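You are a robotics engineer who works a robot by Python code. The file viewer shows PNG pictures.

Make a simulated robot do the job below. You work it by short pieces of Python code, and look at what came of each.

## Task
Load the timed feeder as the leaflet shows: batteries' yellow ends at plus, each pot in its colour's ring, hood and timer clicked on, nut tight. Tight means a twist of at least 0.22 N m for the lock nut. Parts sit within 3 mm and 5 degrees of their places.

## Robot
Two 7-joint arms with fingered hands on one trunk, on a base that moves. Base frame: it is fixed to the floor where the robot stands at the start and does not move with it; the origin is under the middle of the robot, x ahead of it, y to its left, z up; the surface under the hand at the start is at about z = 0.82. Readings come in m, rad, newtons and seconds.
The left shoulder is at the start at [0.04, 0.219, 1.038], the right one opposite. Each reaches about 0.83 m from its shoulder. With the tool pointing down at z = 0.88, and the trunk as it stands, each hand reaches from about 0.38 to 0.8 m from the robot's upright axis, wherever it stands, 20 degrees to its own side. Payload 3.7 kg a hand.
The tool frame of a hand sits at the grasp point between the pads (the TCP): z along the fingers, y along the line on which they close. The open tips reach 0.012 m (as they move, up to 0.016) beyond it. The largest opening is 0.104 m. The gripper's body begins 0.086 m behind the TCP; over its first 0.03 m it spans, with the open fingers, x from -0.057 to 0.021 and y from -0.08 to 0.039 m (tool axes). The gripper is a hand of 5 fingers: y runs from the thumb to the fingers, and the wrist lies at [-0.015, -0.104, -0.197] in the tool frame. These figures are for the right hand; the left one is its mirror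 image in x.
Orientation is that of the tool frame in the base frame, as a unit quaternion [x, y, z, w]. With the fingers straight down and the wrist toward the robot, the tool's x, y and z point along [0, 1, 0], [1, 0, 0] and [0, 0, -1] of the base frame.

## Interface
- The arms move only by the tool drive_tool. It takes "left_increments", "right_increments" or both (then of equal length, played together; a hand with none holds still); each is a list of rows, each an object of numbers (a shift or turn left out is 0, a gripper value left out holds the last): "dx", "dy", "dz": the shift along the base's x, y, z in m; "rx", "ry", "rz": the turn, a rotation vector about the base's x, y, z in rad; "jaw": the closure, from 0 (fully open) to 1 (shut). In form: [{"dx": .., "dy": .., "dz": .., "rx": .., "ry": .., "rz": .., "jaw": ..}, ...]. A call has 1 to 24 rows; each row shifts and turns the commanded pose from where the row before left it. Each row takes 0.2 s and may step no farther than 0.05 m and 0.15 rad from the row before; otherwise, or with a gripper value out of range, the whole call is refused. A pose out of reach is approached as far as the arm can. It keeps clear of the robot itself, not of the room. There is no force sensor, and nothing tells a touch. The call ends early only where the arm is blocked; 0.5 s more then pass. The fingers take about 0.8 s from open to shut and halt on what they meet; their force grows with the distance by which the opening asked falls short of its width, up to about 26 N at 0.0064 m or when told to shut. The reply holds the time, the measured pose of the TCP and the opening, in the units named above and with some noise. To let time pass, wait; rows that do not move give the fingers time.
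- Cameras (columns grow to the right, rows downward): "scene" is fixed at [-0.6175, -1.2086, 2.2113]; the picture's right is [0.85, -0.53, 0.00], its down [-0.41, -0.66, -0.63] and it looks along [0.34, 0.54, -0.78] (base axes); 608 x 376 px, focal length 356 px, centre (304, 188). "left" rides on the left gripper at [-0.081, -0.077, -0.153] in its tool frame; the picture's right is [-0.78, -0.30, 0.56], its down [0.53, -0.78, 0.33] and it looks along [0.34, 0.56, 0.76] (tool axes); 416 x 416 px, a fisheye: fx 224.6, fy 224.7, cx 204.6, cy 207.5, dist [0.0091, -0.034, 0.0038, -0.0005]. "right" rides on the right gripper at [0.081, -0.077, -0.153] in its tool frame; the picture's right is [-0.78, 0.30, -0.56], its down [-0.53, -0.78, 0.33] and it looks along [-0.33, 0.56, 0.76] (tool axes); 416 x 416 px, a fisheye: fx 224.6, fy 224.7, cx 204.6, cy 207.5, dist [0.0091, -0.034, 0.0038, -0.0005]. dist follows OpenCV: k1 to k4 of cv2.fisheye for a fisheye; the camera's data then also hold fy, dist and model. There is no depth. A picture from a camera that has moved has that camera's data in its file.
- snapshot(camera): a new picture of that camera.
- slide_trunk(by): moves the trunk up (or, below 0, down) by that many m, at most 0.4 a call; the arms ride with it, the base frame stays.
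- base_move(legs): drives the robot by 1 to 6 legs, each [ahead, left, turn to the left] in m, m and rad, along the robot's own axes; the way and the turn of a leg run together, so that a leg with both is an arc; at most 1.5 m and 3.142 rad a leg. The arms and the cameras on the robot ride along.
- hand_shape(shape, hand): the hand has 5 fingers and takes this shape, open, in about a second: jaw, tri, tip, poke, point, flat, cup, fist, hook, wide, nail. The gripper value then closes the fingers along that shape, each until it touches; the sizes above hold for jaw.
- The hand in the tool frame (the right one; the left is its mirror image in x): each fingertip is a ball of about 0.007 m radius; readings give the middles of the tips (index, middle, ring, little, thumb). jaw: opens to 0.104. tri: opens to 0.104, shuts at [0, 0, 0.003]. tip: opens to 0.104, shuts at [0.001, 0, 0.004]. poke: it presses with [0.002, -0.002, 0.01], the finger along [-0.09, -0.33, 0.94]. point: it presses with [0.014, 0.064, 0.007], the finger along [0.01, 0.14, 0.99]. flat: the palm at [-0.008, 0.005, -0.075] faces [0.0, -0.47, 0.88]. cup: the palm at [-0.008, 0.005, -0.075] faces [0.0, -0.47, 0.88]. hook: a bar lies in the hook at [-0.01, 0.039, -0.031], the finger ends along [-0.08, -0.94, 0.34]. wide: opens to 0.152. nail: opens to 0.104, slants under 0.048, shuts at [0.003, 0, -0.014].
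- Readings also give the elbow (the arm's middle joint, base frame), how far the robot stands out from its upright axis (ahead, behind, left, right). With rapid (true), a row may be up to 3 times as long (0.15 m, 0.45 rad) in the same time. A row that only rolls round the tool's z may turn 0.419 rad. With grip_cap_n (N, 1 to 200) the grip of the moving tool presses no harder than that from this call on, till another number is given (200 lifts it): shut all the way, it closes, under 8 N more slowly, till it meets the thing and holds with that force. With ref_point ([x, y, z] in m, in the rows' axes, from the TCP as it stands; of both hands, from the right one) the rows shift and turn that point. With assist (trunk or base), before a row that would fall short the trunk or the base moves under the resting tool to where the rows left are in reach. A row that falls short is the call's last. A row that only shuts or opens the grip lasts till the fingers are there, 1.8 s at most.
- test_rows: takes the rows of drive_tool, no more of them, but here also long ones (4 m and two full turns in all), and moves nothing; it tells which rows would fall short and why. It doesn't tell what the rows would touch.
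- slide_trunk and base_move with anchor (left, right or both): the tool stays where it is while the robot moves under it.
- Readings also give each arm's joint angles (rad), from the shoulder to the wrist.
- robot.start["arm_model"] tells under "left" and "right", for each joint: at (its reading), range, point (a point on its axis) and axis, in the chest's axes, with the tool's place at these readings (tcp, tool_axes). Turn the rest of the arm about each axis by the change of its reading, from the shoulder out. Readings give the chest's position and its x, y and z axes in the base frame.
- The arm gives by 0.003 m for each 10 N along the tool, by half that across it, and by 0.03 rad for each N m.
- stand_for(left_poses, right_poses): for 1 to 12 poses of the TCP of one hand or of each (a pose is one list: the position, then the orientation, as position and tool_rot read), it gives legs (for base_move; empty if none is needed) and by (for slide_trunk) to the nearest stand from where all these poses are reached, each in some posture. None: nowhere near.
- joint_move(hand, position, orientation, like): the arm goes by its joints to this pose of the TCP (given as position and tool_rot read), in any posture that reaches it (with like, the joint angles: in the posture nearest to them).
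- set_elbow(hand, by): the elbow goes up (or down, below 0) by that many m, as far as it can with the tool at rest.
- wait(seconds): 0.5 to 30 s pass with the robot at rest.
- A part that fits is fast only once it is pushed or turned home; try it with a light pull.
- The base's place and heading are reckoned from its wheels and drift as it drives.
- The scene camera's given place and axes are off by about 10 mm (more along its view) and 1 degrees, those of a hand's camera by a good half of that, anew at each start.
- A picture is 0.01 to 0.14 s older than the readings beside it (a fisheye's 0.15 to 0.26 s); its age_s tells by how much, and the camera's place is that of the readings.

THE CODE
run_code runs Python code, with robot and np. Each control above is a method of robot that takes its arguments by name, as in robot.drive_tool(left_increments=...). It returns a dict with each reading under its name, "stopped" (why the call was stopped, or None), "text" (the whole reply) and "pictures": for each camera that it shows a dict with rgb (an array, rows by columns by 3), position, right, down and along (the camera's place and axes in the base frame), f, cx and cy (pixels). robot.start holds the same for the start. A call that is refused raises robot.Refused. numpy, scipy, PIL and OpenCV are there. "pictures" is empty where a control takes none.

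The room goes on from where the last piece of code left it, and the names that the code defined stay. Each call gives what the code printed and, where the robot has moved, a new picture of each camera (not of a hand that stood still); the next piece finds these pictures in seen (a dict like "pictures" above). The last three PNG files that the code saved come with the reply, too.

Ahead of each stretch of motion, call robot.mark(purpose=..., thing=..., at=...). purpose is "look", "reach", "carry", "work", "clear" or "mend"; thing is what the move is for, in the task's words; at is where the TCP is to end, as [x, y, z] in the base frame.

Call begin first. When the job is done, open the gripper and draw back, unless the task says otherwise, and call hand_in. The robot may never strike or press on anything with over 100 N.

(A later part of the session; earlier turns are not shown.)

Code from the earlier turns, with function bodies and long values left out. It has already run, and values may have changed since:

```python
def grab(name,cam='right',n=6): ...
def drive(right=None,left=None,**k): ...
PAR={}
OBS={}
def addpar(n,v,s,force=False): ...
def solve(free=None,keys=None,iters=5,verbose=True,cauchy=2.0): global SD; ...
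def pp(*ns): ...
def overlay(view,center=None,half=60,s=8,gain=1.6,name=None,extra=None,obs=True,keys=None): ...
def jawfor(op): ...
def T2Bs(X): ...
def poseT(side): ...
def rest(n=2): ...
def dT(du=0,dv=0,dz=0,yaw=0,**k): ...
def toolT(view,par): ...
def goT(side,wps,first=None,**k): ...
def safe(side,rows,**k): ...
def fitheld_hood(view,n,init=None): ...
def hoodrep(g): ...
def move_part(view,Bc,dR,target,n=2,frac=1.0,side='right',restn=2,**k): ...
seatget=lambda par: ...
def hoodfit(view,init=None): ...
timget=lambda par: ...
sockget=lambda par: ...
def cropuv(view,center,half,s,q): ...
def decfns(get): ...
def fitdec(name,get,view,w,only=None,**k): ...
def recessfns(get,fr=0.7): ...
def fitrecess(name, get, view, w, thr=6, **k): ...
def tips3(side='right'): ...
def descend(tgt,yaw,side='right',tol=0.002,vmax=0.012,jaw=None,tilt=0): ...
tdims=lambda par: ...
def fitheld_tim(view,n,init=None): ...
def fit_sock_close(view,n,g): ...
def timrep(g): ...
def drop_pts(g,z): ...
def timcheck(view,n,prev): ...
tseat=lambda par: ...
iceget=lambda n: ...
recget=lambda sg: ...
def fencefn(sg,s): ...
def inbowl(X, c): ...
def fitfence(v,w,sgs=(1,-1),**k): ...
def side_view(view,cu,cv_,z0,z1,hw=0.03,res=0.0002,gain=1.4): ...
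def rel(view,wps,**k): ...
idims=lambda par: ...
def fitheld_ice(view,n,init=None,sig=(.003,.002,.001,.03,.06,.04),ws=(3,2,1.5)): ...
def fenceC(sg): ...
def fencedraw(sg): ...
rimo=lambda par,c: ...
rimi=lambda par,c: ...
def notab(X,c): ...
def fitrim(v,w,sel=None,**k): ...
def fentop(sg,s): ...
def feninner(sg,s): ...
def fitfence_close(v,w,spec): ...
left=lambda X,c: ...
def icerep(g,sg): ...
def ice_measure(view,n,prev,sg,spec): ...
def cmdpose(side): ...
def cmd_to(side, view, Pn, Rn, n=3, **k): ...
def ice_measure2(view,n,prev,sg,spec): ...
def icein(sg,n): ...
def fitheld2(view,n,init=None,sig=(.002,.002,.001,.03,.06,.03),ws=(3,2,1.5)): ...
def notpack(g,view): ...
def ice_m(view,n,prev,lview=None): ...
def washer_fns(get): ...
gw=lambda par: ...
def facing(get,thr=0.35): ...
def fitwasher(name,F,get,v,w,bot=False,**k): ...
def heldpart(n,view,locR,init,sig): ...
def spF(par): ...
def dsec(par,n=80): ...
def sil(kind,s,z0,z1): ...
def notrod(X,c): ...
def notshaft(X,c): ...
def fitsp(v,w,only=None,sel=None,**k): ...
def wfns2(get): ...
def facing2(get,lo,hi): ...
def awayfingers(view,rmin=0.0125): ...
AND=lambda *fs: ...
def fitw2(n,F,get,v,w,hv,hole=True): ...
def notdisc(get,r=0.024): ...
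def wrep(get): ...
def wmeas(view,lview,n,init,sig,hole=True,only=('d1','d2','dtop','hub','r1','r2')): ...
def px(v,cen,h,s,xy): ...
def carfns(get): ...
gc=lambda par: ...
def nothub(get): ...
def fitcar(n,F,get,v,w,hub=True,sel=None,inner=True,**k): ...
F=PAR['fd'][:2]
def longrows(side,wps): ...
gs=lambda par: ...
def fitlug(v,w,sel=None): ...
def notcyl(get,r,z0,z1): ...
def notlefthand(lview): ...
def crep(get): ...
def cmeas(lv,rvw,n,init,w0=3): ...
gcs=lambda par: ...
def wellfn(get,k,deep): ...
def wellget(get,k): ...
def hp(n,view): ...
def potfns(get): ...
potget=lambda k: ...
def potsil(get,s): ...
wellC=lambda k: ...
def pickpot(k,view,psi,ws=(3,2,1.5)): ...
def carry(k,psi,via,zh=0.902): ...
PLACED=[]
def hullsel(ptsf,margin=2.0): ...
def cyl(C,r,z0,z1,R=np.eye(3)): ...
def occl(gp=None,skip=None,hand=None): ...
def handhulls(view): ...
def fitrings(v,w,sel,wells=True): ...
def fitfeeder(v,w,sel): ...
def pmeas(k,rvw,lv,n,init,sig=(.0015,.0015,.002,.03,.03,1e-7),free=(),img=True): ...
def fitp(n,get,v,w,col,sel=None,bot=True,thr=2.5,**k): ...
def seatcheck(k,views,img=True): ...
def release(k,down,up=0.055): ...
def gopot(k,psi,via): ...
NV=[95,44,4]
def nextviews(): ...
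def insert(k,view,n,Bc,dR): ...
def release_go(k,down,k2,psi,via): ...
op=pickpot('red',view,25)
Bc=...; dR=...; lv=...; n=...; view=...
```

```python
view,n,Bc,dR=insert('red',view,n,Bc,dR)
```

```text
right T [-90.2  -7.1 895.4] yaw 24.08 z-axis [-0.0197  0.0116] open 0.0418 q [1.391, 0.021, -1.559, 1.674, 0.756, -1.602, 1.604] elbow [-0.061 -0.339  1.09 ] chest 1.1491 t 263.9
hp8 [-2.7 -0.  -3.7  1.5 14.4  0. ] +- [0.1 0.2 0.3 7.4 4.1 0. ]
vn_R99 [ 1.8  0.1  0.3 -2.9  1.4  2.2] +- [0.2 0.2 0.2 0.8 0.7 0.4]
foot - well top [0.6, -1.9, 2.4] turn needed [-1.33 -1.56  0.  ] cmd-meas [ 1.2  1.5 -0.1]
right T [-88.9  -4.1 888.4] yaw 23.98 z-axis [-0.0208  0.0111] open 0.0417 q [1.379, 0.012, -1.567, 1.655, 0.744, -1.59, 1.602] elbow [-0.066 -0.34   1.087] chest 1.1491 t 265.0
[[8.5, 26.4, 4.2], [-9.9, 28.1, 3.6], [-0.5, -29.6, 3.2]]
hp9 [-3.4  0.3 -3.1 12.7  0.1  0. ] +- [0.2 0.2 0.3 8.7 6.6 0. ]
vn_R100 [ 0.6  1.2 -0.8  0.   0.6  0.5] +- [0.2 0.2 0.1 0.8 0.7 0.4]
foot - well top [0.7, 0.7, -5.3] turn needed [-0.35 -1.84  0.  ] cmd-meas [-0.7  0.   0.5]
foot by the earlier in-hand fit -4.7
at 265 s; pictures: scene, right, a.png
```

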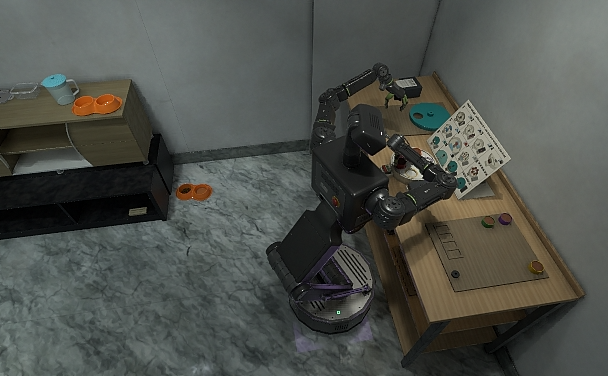

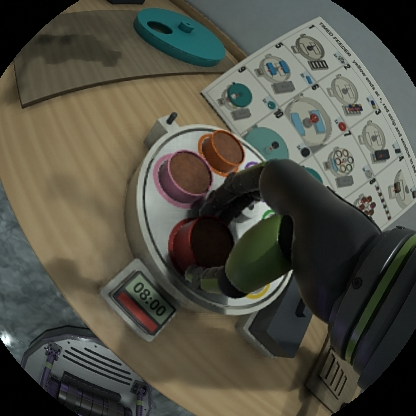

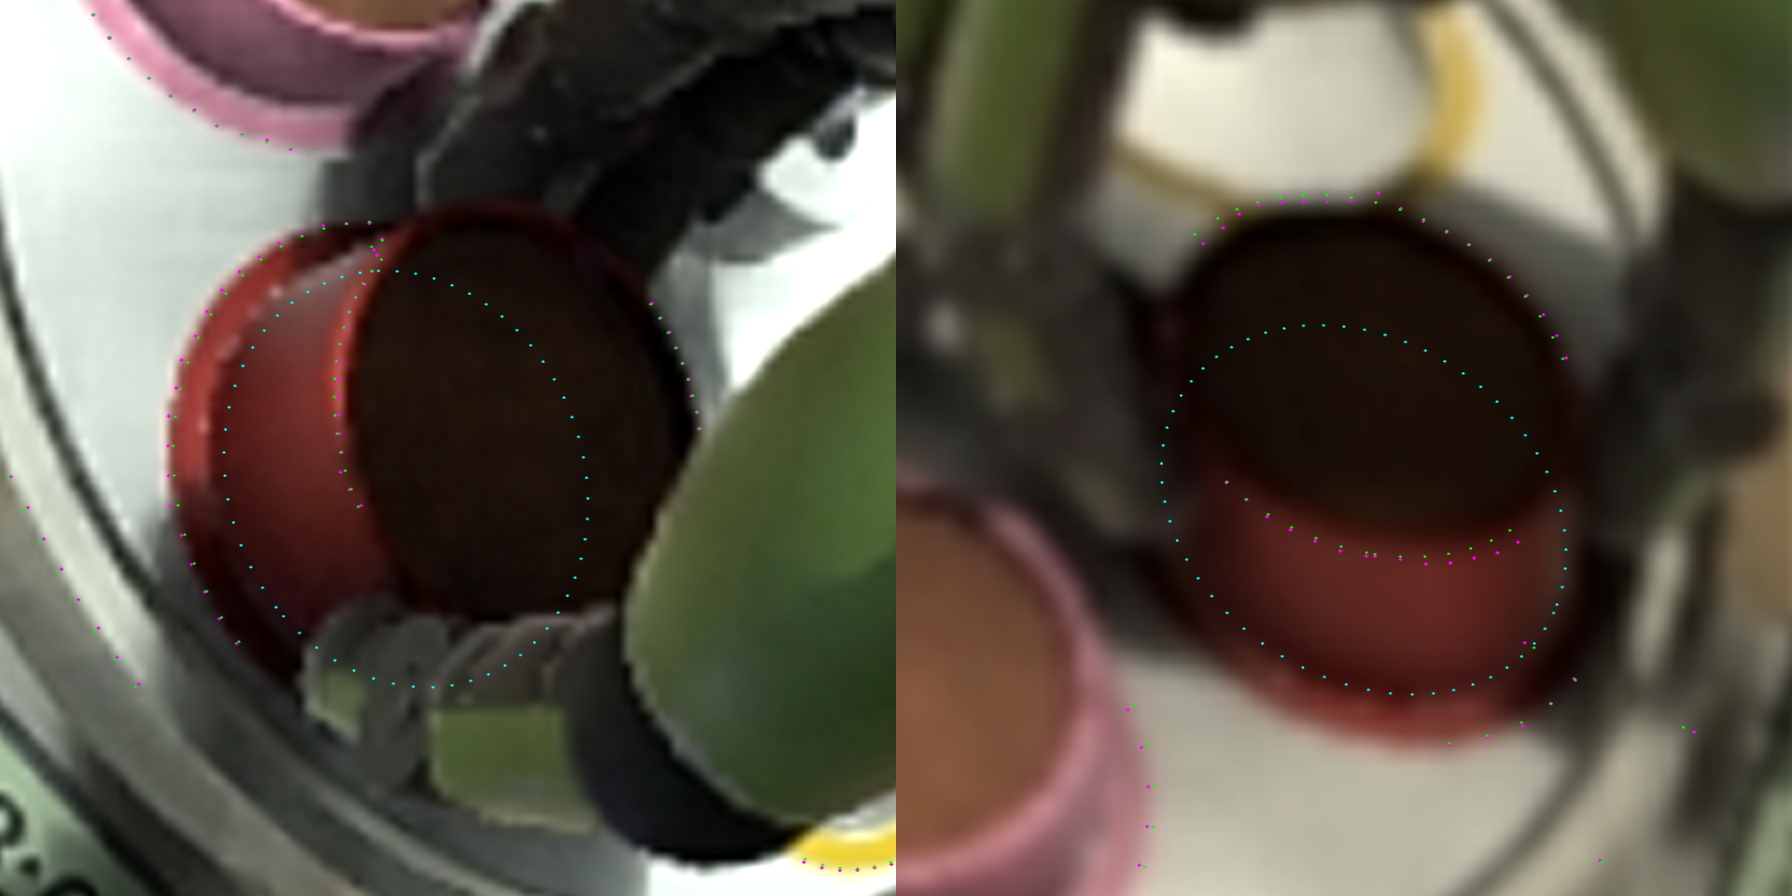

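```python
Q=PAR['pot_yellow'][:2]
print(robot.test_rows(right_increments=longrows('right',[(-0.085,-0.01,0.95,24),(0.05,-0.3,0.95,12),(Q[0],Q[1],0.9,0),(Q[0],Q[1],0.853,0)]))['text'][:80])
release_go('red',0.0027,'yellow',0,lambda P,y,Q:[(-0.045,-0.14,0.962,20),(0.09,-0.38,0.95,10)])
view,lv,_=nextviews(); seatcheck('red',[(lv,None)],img=False)
overlay(lv,np.r_[F,0.88],70,8,1.1,name='a.png',obs=False)
```

```text
every row is in reach
right fingertips at the last pose, as now bent (base frame
right T [-88.9  -2.7 885.2] yaw 24.14 z-axis [-0.0196  0.0127] open 0.055 q [1.374, 0.01, -1.573, 1.651, 0.738, -1.585, 1.604] elbow [-0.065 -0.335  1.087] chest 1.1491 t 266.7
right T [-88.5  -4.9 913.7] yaw 24.04 z-axis [-0.0198  0.0108] open 0.055 q [1.426, 0.01, -1.539, 1.667, 0.792, -1.618, 1.595] elbow [-0.06  -0.339  1.105] chest 1.1496 t 267.5
22
right T [ 290.8 -631.3  881.2] yaw -0.08 z-axis [-0.0032  0.0057] open 0.0649 q [1.295, 1.138, -1.36, 0.918, 1.381, -0.833, 0.213] elbow [-0.107 -0.672  1.111] chest 1.1489 t 273.0
red top over well (mm), tilt (mrad) [ -0.1   2.   19.1  -8.9 -16.7]
at 273 s; pictures: scene, right, a.png
```

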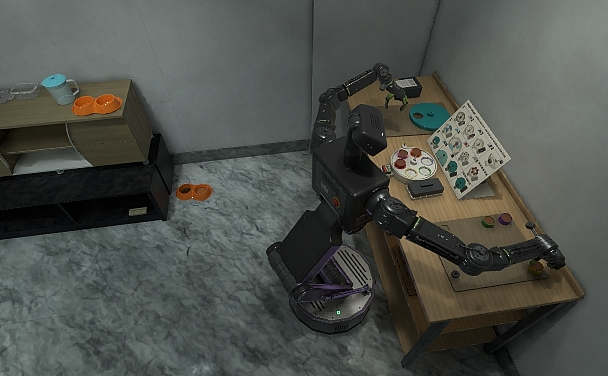

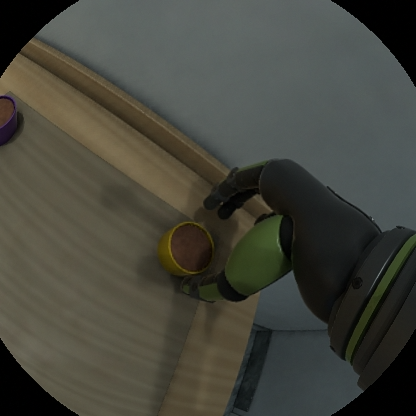

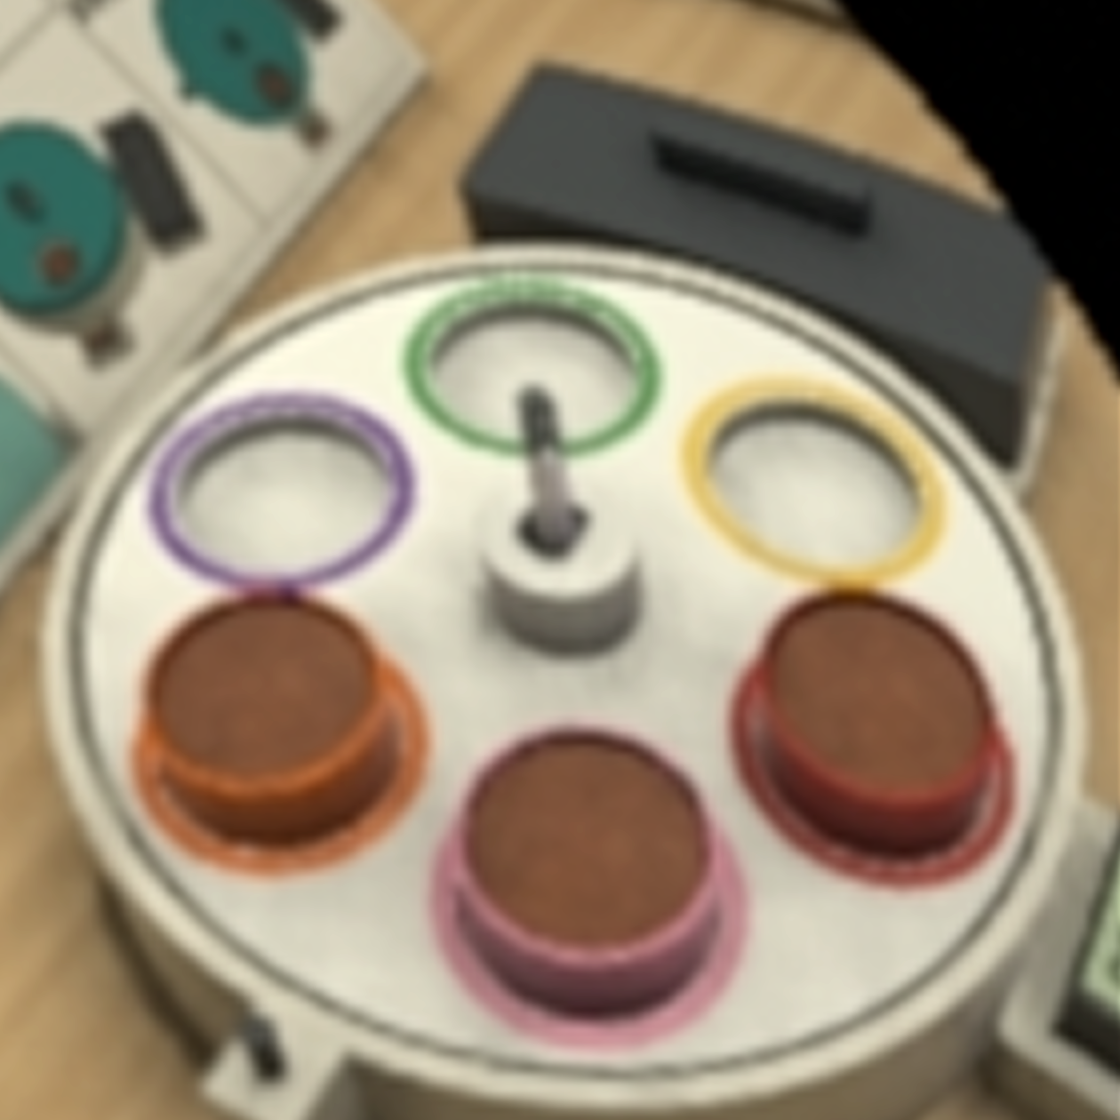

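```python
def refitcs(v):
    OBS.clear(); addpar('cs',PAR['cs'].copy(),[.0007,.0007,.03,.0002,.002,.002],force=True)
    for w in (2.5,2,1.5): fitfeeder(v,w,occl()); solve(free=lambda m:m in('cs','vn_'+v),verbose=False)
    pp('cs','vn_'+v); addpar('cs',PAR['cs'].copy(),[.0004,.0004,.01,.0002,.002,.002],force=True)
refitcs(lv); seatcheck('red',[(lv,None)],img=False)
_pm=pmeas
def pmeas(k,rvw,lv,n,init,sig=(.0015,.0015,.002,.03,.03,1e-7),free=('cs',),img=True): return _pm(k,rvw,lv,n,init,sig,free,img)
op=pickpot('yellow',view,0); print(op)
if 0.040<op<0.052:
    carry('yellow',12,lambda P,y,Pn:[(P[0]-0.008,P[1]+0.006,0.895,y),(0.12,-0.42,0.935,6),(-0.03,-0.19,0.942,12)],zh=0.899)
    view,lv,n=nextviews()
    gp,Bc,dR=pmeas('yellow',view,lv,n,[-0.0005,0.0005,-0.0045,-0.025,0,0])
```

```text
cs [-4.000e-01  1.200e+00 -2.830e+01  8.704e+02 -4.000e+00 -2.500e+00] +- [0.2 0.2 1.5 0.2 1.6 1.6]
vn_L50 [ 0.5 -1.5  0.6 -0.4  0.9  1. ] +- [0.4 0.3 0.3 0.8 0.8 0.6]
red top over well (mm), tilt (mrad) [ -0.    1.3  19.9  -6.1 -15.8]
pot_yellow [ 290.  -629.5] +- [0.1 0.1]
right T [ 288.9 -628.8  853.6] yaw 0.36 z-axis [-0.0029  0.0065] open 0.0649 q [1.234, 1.119, -1.356, 0.895, 1.396, -0.773, 0.202] elbow [-0.105 -0.673  1.107] chest 1.1489 t 274.1
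err [ 0.4 -1.   0.4]
right T [ 289.  -629.1  853.1] yaw 0.33 z-axis [-0.003   0.0059] open 0.0435 q [1.232, 1.119, -1.356, 0.892, 1.396, -0.771, 0.202] elbow [-0.105 -0.673  1.107] chest 1.1489 t 275.2
[[8.7, 26.7, 4.0], [-8.3, 29.5, 3.3], [0.2, -30.1, 3.1]]
0.0435
22
right T [-53.6 -67.3 900. ] yaw 11.90 z-axis [ 0.0007 -0.0029] open 0.0428 q [1.377, 0.155, -1.539, 1.785, 0.745, -1.745, 1.731] elbow [-0.048 -0.377  1.09 ] chest 1.1509 t 281.0
[[8.7, 26.7, 4.0], [-9.3, 29.3, 4.1], [0.2, -30.1, 3.1]]
hp11 [-3.3  0.2 -3.1 -7.8 26.5  0. ] +- [0.1 0.2 0.3 6.8 4.2 0. ]
vn_R102 [ 0.8  1.2 -0.4 -3.2  1.6  1.2] +- [0.2 0.2 0.1 0.8 0.7 0.5]
cs [-6.000e-01  8.000e-01 -2.790e+01  8.703e+02 -6.300e+00 -5.500e+00] +- [0.1 0.1 0.8 0.1 1.4 1.2]
foot - well top [-0.7, -2.6, 6.0] turn needed [-1.32  0.11  0.  ] cmd-meas [ 0.3 -2.2 -0. ]
at 281 s; pictures: scene, right, a.png
```

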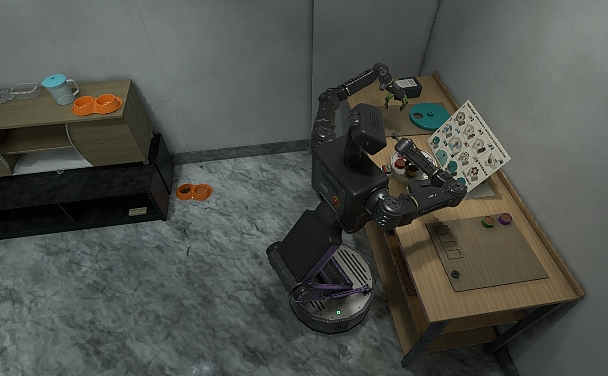

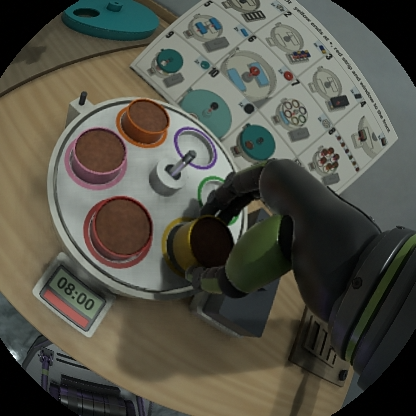

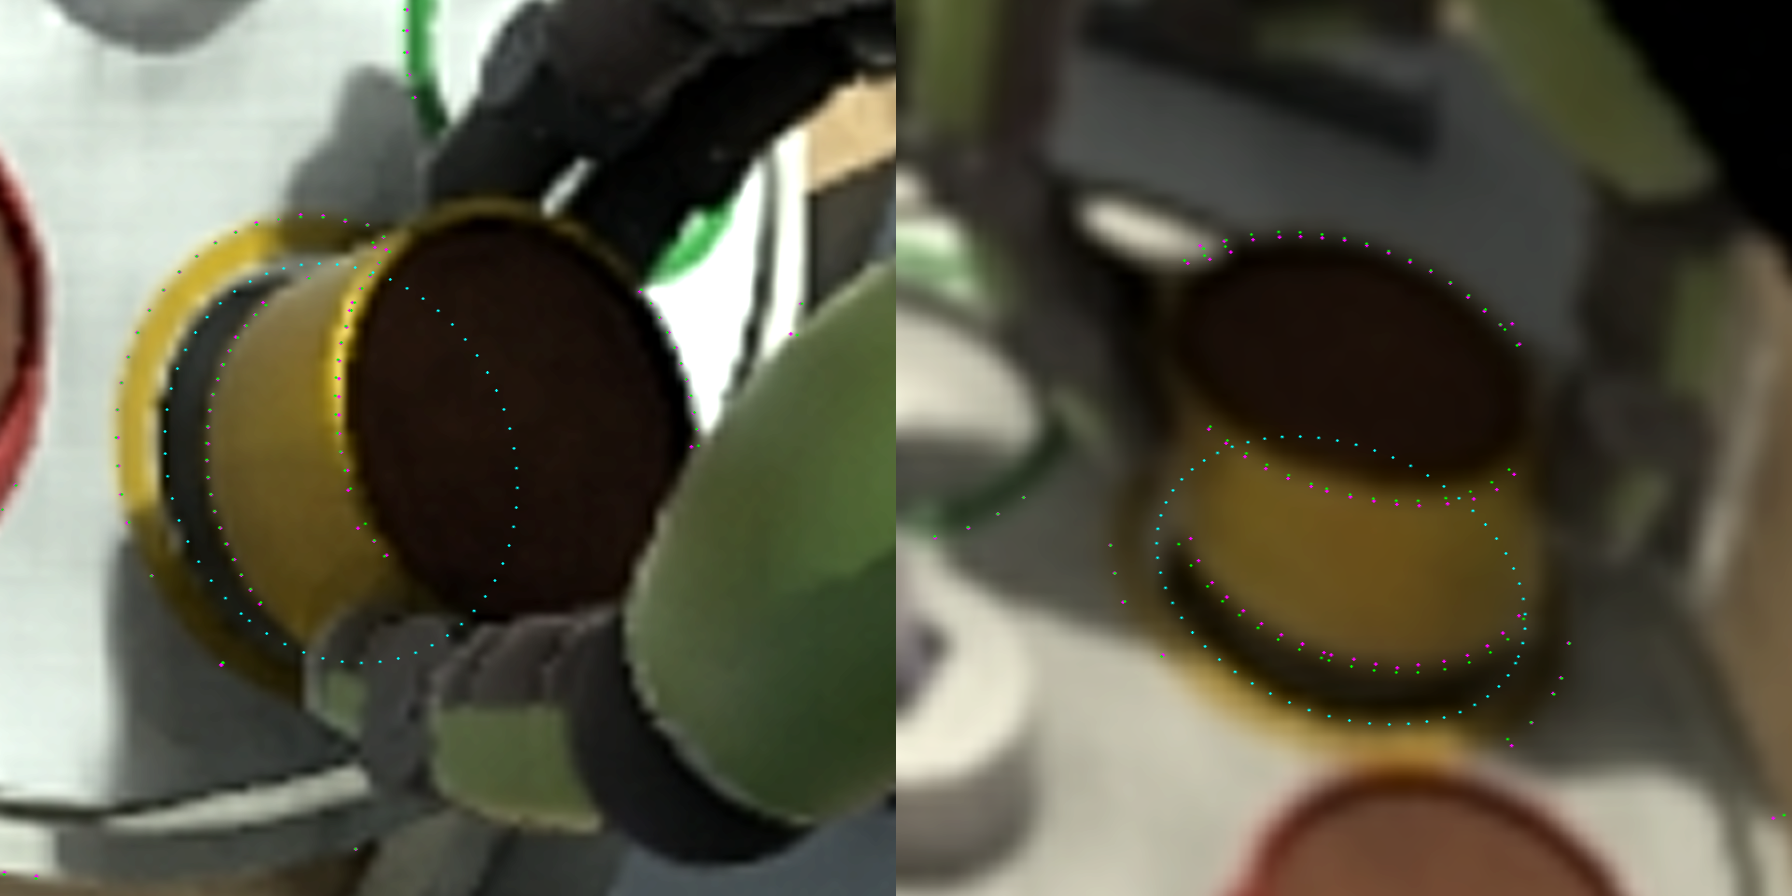

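```python
view,n,Bc,dR=insert('yellow',view,n,Bc,dR)
```

```text
right T [-53.1 -65.9 894.2] yaw 11.79 z-axis [-0.0018 -0.0148] open 0.0428 q [1.372, 0.145, -1.545, 1.766, 0.744, -1.742, 1.724] elbow [-0.048 -0.374  1.091] chest 1.1509 t 281.6
hp12 [-3.4  0.3 -2.8 -7.  20.5  0. ] +- [0.1 0.2 0.3 6.6 4.2 0. ]
vn_R103 [ 1.3  0.7 -1.5 -2.   0.8  0.7] +- [0.2 0.2 0.1 0.8 0.7 0.5]
cs [-6.000e-01  8.000e-01 -2.860e+01  8.703e+02 -6.000e+00 -5.700e+00] +- [0.1 0.1 0.8 0.1 1.4 1.2]
foot - well top [-0.1, -1.4, 1.3] turn needed [-0.34  0.01  0.  ] cmd-meas [ 0.6 -1.   2.1]
right T [-53.6 -65.2 890.2] yaw 11.75 z-axis [-0.0014 -0.0142] open 0.0423 q [1.365, 0.141, -1.55, 1.758, 0.735, -1.735, 1.724] elbow [-0.051 -0.376  1.088] chest 1.1509 t 282.8
[[8.7, 26.7, 4.0], [-9.3, 29.3, 4.1], [0.2, -30.1, 3.1]]
hp13 [-4.2  0.9 -1.7 -7.6  8.2  0. ] +- [0.2 0.2 0.3 7.3 4.3 0. ]
vn_R104 [ 1.2  0.9 -1.3 -1.5  0.6  0.6] +- [0.2 0.2 0.1 0.8 0.7 0.5]
cs [-6.000e-01  9.000e-01 -2.890e+01  8.703e+02 -5.500e+00 -5.600e+00] +- [0.1 0.1 0.8 0.1 1.4 1.2]
foot - well top [0.3, -1.7, -4.1] turn needed [ 0.31  0.22 -0.  ] cmd-meas [ 1.2 -0.6  1. ]
foot by the earlier in-hand fit -3.1
at 283 s; pictures: scene, right, a.png
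```

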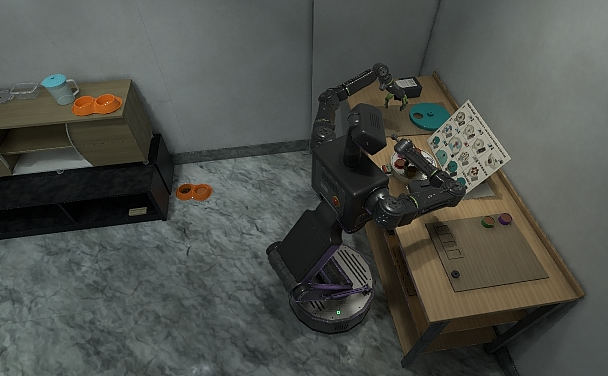

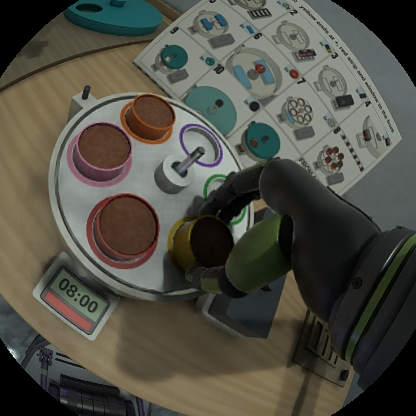

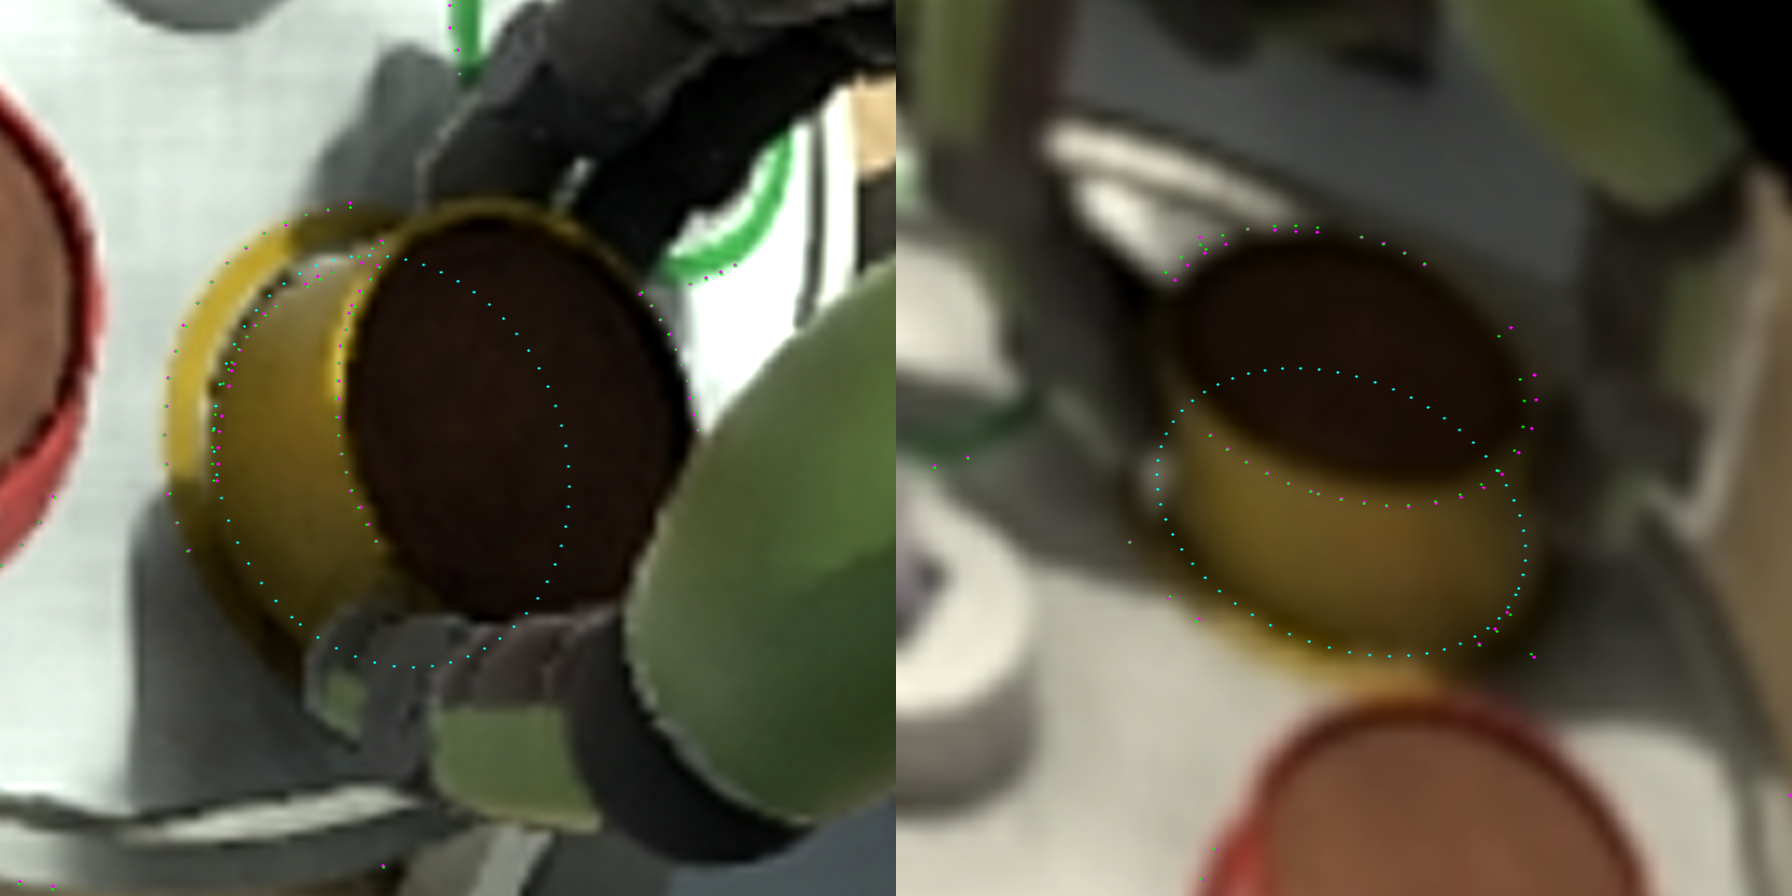

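```python
drive(right=[dT(0.0011,-0.0004,-0.0012),dT(0.0011,-0.0003,-0.0012)]+rest(2))
view,lv,n2=nextviews(); addpar('cs',PAR['cs'].copy(),[.0007,.0007,.03,.0002,.002,.002],force=True)
gp,Bc,dR=pmeas('yellow',view,lv,n2,PAR[n],sig=(.001,.001,.001,.03,.03,1e-7),img=False)
```

```text
right T [-51.1 -65.4 889.8] yaw 11.93 z-axis [ 0.     -0.0149] open 0.0421 q [1.361, 0.147, -1.553, 1.752, 0.73, -1.726, 1.719] elbow [-0.049 -0.379  1.085] chest 1.1509 t 283.8
hp14 [ -4.6   1.3  -0.4 -32.1 -19.3   0. ] +- [0.2 0.2 0.3 7.9 4.8 0. ]
vn_R105 [ 0.7  0.9  0.7 -3.7  0.1  2.6] +- [0.2 0.2 0.1 0.8 0.7 0.5]
cs [-4.000e-01  9.000e-01 -2.060e+01  8.703e+02 -6.300e+00 -7.800e+00] +- [0.1 0.1 0.8 0.1 1.4 1.2]
foot - well top [4.0, -2.7, -7.7] turn needed [ 1.57  1.92 -0.  ] cmd-meas [ 0.8 -1.2 -1. ]
at 284 s; pictures: scene
```

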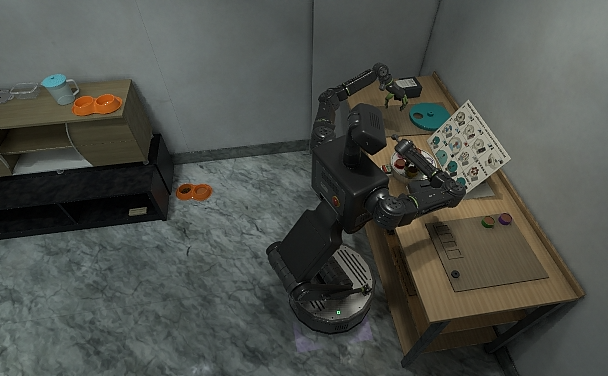

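```python
release_go('yellow',0.0015,'green',24,lambda P,y,Q:[(0.0,-0.17,0.955,15),(0.11,-0.33,0.94,22)])
view,lv,_=nextviews(); refitcs(lv); seatcheck('yellow',[(lv,None)],img=False)
overlay(lv,np.r_[F,0.88],70,8,1.1,name='a.png',obs=False)
```

```text
right T [-50.4 -65.7 888.4] yaw 11.82 z-axis [-0.0009 -0.0143] open 0.0554 q [1.358, 0.143, -1.553, 1.751, 0.728, -1.724, 1.719] elbow [-0.051 -0.379  1.084] chest 1.1509 t 285.5
right T [-50.8 -68.  915.3] yaw 11.86 z-axis [-0.001  -0.0144] open 0.0553 q [1.417, 0.148, -1.524, 1.773, 0.791, -1.759, 1.714] elbow [-0.046 -0.376  1.1  ] chest 1.1467 t 286.5
14
right T [ 202.7 -390.4  880.7] yaw 24.00 z-axis [-0.0025 -0.0014] open 0.0635 q [1.347, 1.072, -1.466, 1.555, 1.126, -0.909, 0.581] elbow [-0.093 -0.658  1.105] chest 1.1453 t 290.6
cs [-2.000e-01  9.000e-01 -1.840e+01  8.703e+02 -5.700e+00 -9.200e+00] +- [0.1 0.2 1.5 0.2 1.7 1.6]
vn_L55 [ 0.3 -1.7 -0.3  2.3  0.5  0.5] +- [0.4 0.3 0.3 0.8 0.9 0.6]
yellow top over well (mm), tilt (mrad) [ -1.    2.6  21.1 -44.6   4. ]
at 291 s; pictures: scene, right, a.png
```

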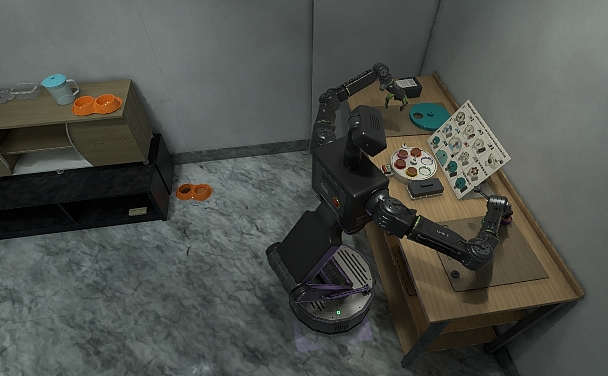

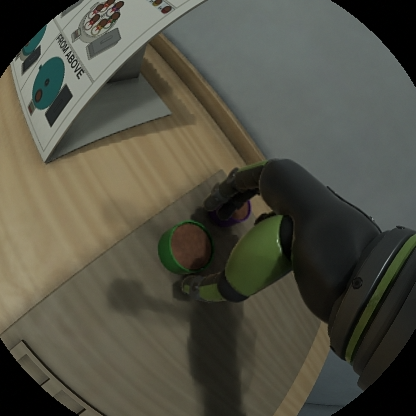

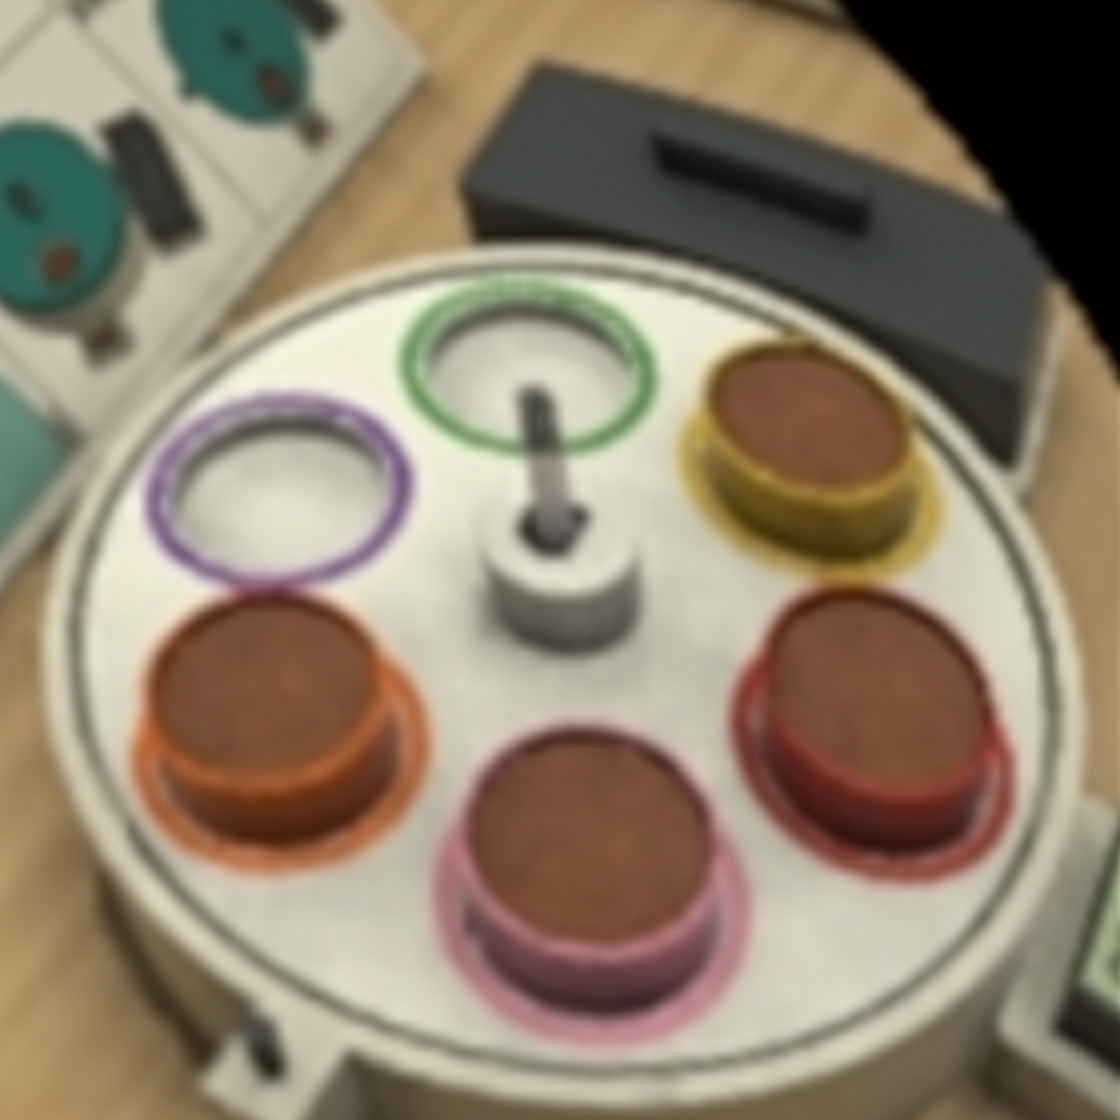

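```python
op=pickpot('green',view,24); print(op)
if 0.040<op<0.052:
    carry('green',28,lambda P,y,Pn:[(P[0]-0.006,P[1]+0.003,0.897,y),(0.10,-0.29,0.938,26),(0.035,-0.14,0.94,28)],zh=0.899)
    view,lv,n=nextviews()
    gp,Bc,dR=pmeas('green',view,lv,n,[-0.001,0.0005,-0.0045,-0.02,0,0])
```

```text
pot_green [ 202.4 -388.5] +- [0.1 0.1]
right T [ 202.  -390.3  855.1] yaw 24.03 z-axis [-0.0032 -0.0013] open 0.0635 q [1.293, 1.061, -1.475, 1.538, 1.087, -0.853, 0.604] elbow [-0.091 -0.655  1.102] chest 1.1453 t 291.7
err [-0.2  1.3 -1.1]
right T [ 202.  -390.5  855. ] yaw 24.03 z-axis [-0.0028 -0.0014] open 0.0445 q [1.293, 1.061, -1.475, 1.538, 1.086, -0.853, 0.604] elbow [-0.091 -0.655  1.102] chest 1.1453 t 292.8
[[8.6, 29.0, 4.5], [-9.1, 29.7, 3.0], [0.2, -30.0, 2.5]]
0.0445
14
right T [ 20.8 -67.9 899.3] yaw 28.10 z-axis [-0.0029  0.0027] open 0.044 q [1.408, 0.304, -1.525, 1.663, 0.796, -1.388, 1.311] elbow [-0.035 -0.424  1.097] chest 1.1479 t 297.0
[[8.6, 29.0, 4.5], [-8.3, 29.1, 4.0], [0.2, -30.0, 2.5]]
hp16 [-0.2 -0.1 -5.1 13.8 31.9  0. ] +- [0.1 0.2 0.3 7.3 4.3 0. ]
vn_R107 [-0.8  0.6 -1.7 -4.8 -0.2  0.3] +- [0.2 0.2 0.1 0.8 0.7 0.4]
cs [-3.000e-01  5.000e-01 -1.690e+01  8.703e+02 -5.700e+00 -1.120e+01] +- [0.1 0.1 0.7 0.1 1.5 1.2]
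foot - well top [-2.0, -0.5, 6.8] turn needed [-1.24 -1.88  0.  ] cmd-meas [-2.4  1.4 -1.5]
at 297 s; pictures: scene, right, a.png
```

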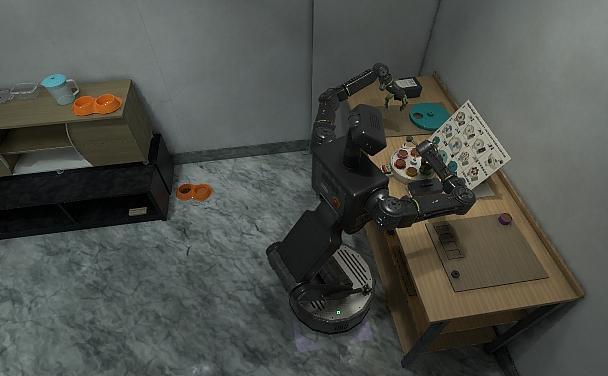

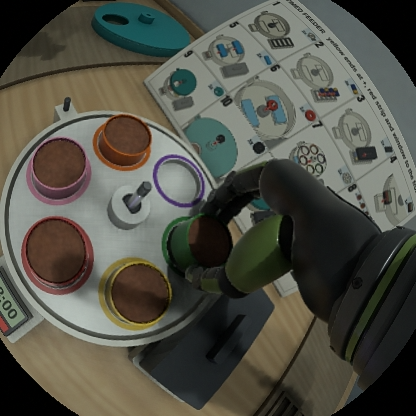

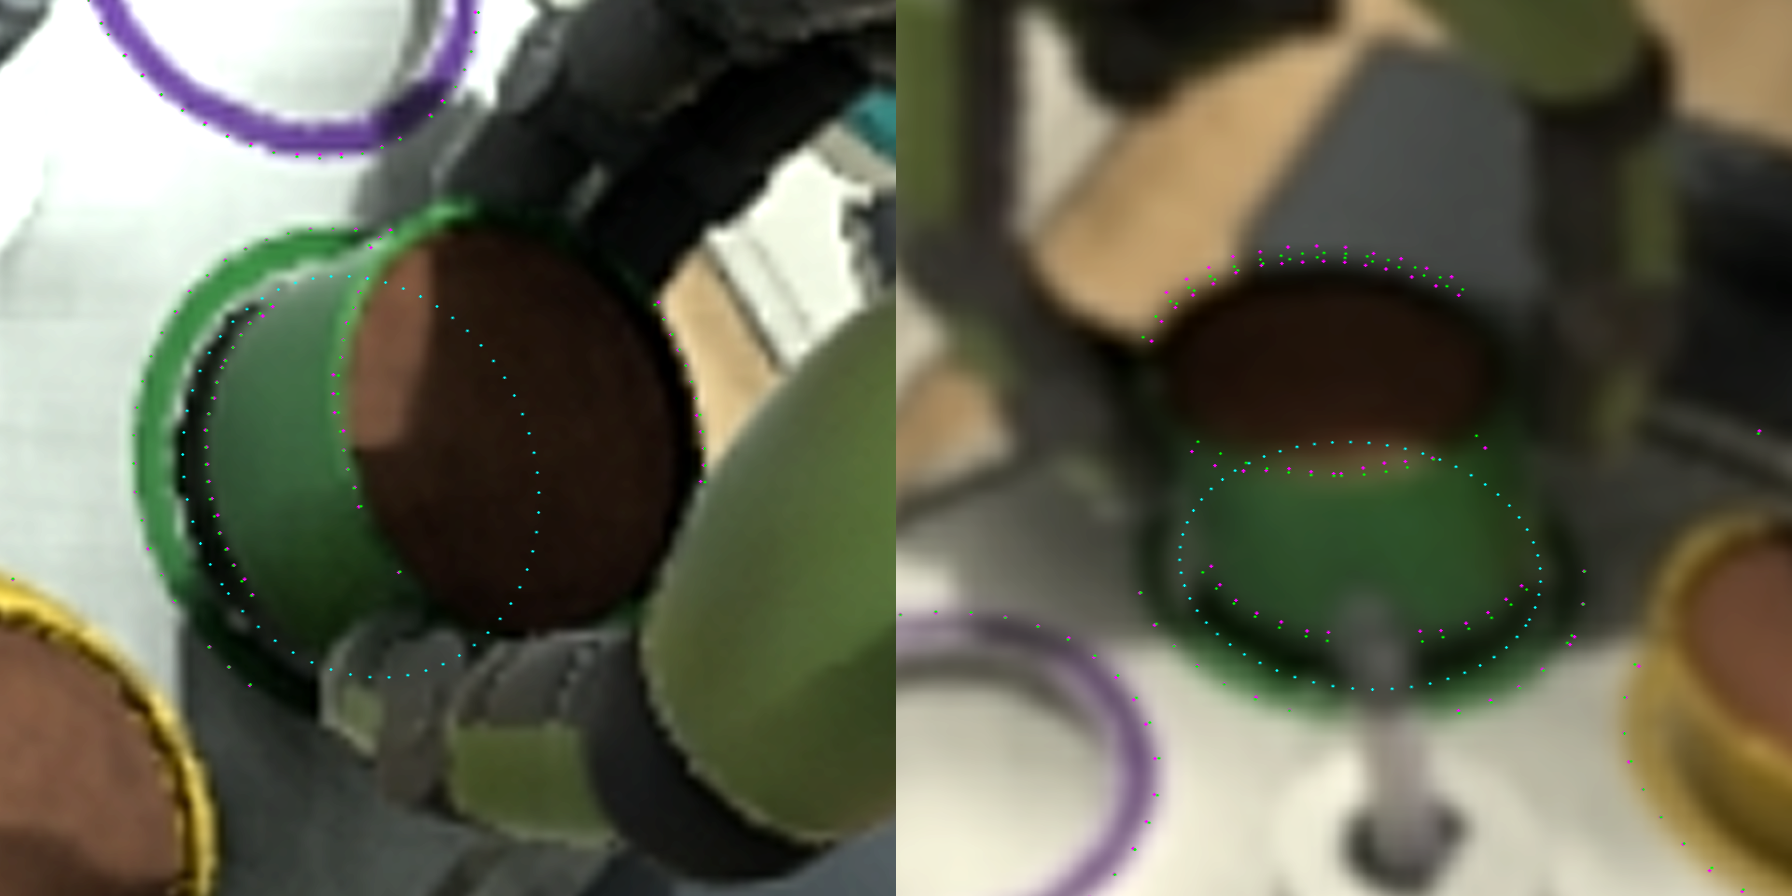

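```python
for k in ('yellow','red','pink','orange'): seatcheck(k,[(view,None),(lv,view)],img=False)
view,n,Bc,dR=insert('green',view,n,Bc,dR)
```

```text
yellow top over well (mm), tilt (mrad) [ -0.    0.6  18.6 -29.9  -0.4]
red top over well (mm), tilt (mrad) [  0.2   0.5  19.2 -44.5 -12.5]
pink top over well (mm), tilt (mrad) [  0.2  -0.7  18.8 -14.1 -19.2]
orange top over well (mm), tilt (mrad) [ -0.1  -0.5  19.   -5.9 -21.5]
right T [ 20.  -64.9 892.7] yaw 28.09 z-axis [ 0.0219 -0.0199] open 0.044 q [1.407, 0.281, -1.545, 1.651, 0.768, -1.401, 1.316] elbow [-0.036 -0.419  1.101] chest 1.1479 t 297.8
hp17 [-0.5  0.2 -4.2  3.1 24.5  0. ] +- [0.2 0.2 0.3 8.3 6.  0. ]
vn_R108 [ 0.9  0.5 -1.7 -3.   1.   1.1] +- [0.2 0.2 0.1 0.8 0.7 0.4]
cs [-4.000e-01  5.000e-01 -1.750e+01  8.704e+02 -5.100e+00 -1.140e+01] +- [0.1 0.1 0.7 0.1 1.4 1.2]
foot - well top [-0.0, 1.2, 0.5] turn needed [ 0.08  0.39 -0.  ] cmd-meas [-0.5 -0.8  0.8]
right T [ 20.  -66.6 889.1] yaw 28.01 z-axis [ 0.0237 -0.0203] open 0.044 q [1.396, 0.283, -1.55, 1.651, 0.757, -1.396, 1.319] elbow [-0.036 -0.42   1.097] chest 1.1479 t 298.9
[[8.6, 29.0, 4.5], [-8.3, 29.1, 4.0], [0.2, -30.0, 2.5]]
hp18 [-0.8  0.7 -3.7 19.2 11.9  0. ] +- [0.2 0.2 0.3 9.3 7.  0. ]
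vn_R109 [ 0.1  0.7 -0.8 -3.   0.3  0.9] +- [0.2 0.2 0.1 0.8 0.7 0.4]
cs [-5.000e-01  5.000e-01 -1.920e+01  8.703e+02 -5.200e+00 -9.600e+00] +- [0.1 0.1 0.7 0.1 1.5 1.2]
foot - well top [0.5, -0.8, -4.8] turn needed [ 1.16 -0.01  0.  ] cmd-meas [-0.4 -0.2 -0.2]
foot by the earlier in-hand fit -4.4
at 299 s; pictures: scene, right, a.png
```

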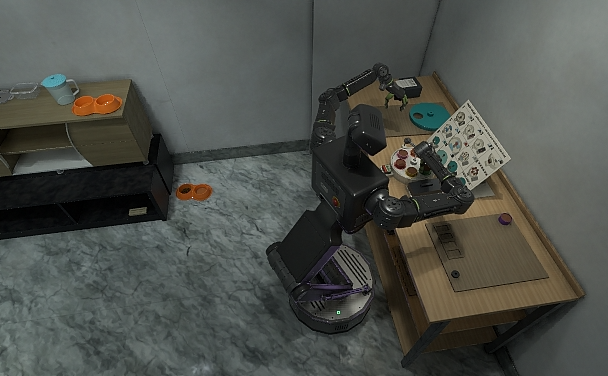

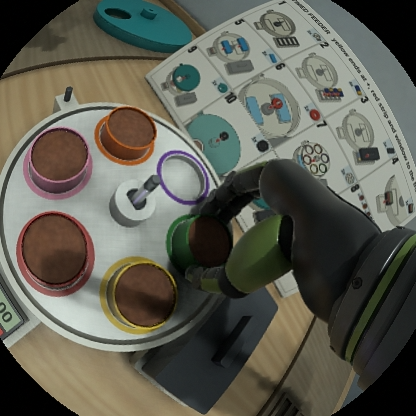

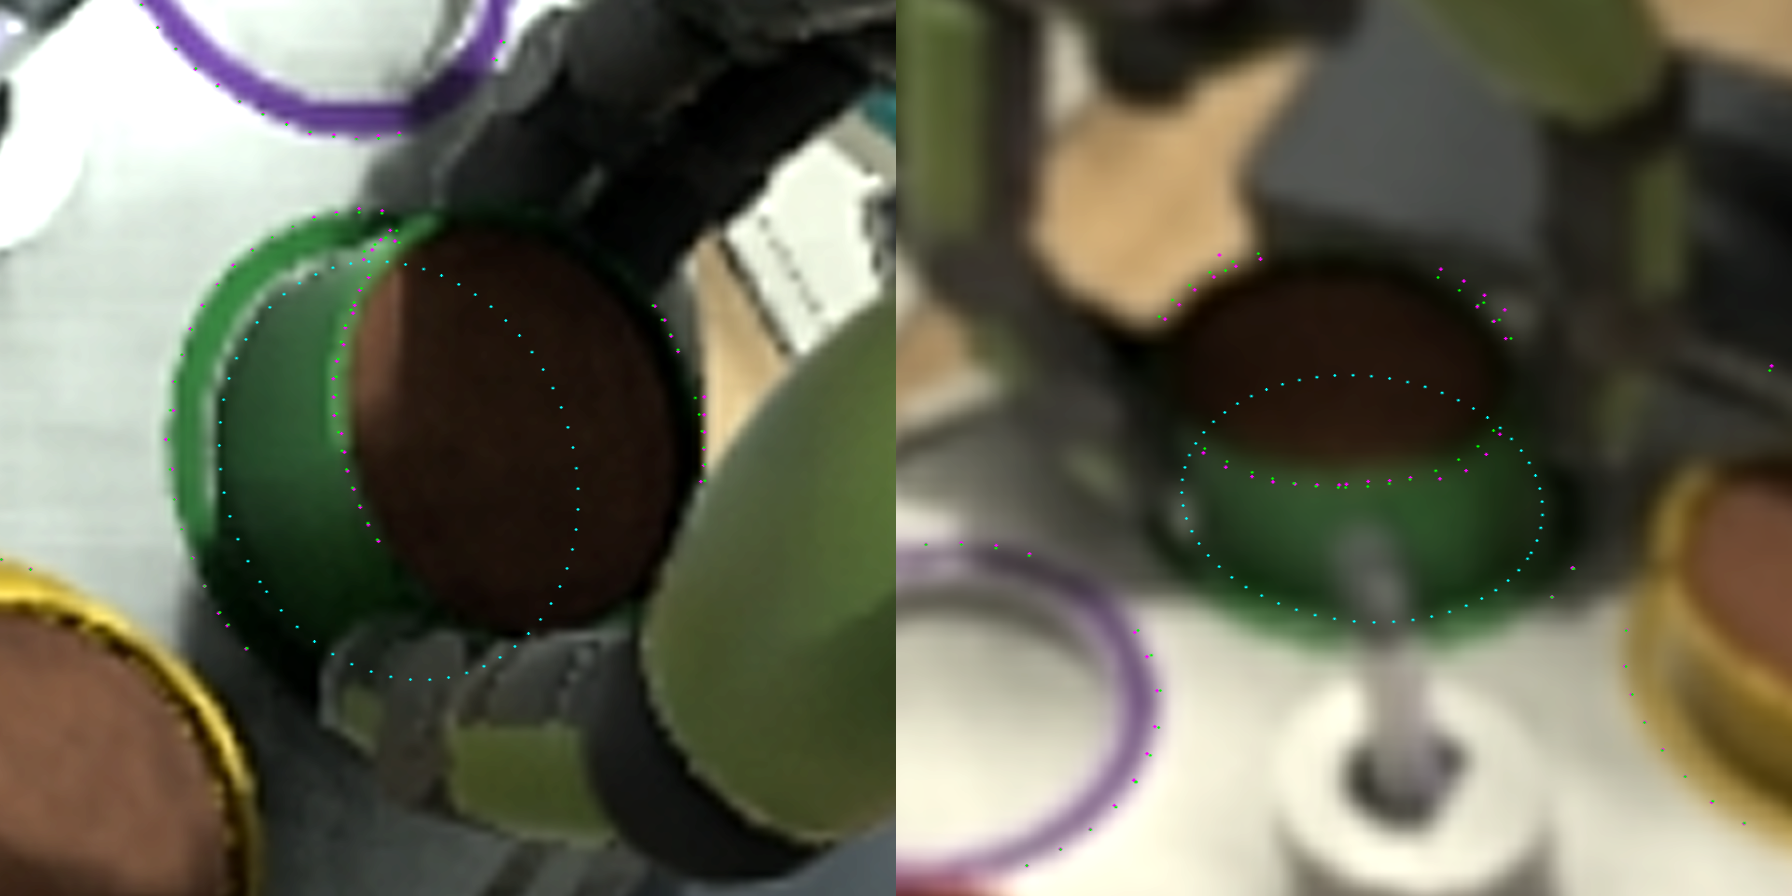

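```python
drive(right=[dT(0.0018,0.0012,-0.0016)])
release_go('green',0.0016,'purple',14,lambda P,y,Q:[(0.07,-0.22,0.95,24),(0.17,-0.355,0.935,18)])
view,lv,_=nextviews(); refitcs(lv); seatcheck('green',[(lv,None)],img=False)
overlay(lv,np.r_[F,0.88],70,8,1.1,name='a.png',obs=False)
```

```text
right T [ 20.5 -65.4 888. ] yaw 28.01 z-axis [ 0.0223 -0.0215] open 0.044 q [1.395, 0.281, -1.55, 1.644, 0.756, -1.389, 1.316] elbow [-0.038 -0.42   1.095] chest 1.1479 t 299.5
right T [ 20.3 -64.  885.6] yaw 28.00 z-axis [ 0.0218 -0.0191] open 0.0543 q [1.391, 0.279, -1.552, 1.641, 0.752, -1.388, 1.318] elbow [-0.037 -0.42   1.096] chest 1.1479 t 301.1
right T [ 22.9 -65.4 912.9] yaw 28.05 z-axis [ 0.0213 -0.0204] open 0.0542 q [1.438, 0.283, -1.529, 1.653, 0.803, -1.417, 1.302] elbow [-0.035 -0.418  1.108] chest 1.1493 t 302.0
15
right T [ 286.2 -387.   883.6] yaw 13.78 z-axis [ 0.0012 -0.0012] open 0.0646 q [1.353, 0.836, -1.4, 1.122, 1.121, -0.934, 0.534] elbow [-0.055 -0.593  1.099] chest 1.1462 t 306.2
cs [ -0.    1.    9.  870.2  -3.4  -7.8] +- [0.1 0.2 1.5 0.2 1.7 1.7]
vn_L59 [ 0.4 -0.9 -0.1  0.8  0.3 -0.1] +- [0.4 0.3 0.3 0.8 0.9 0.6]
green top over well (mm), tilt (mrad) [ -1.    2.2  21.2 -30.9  -2.4]
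at 306 s; pictures: scene, right, a.png
```

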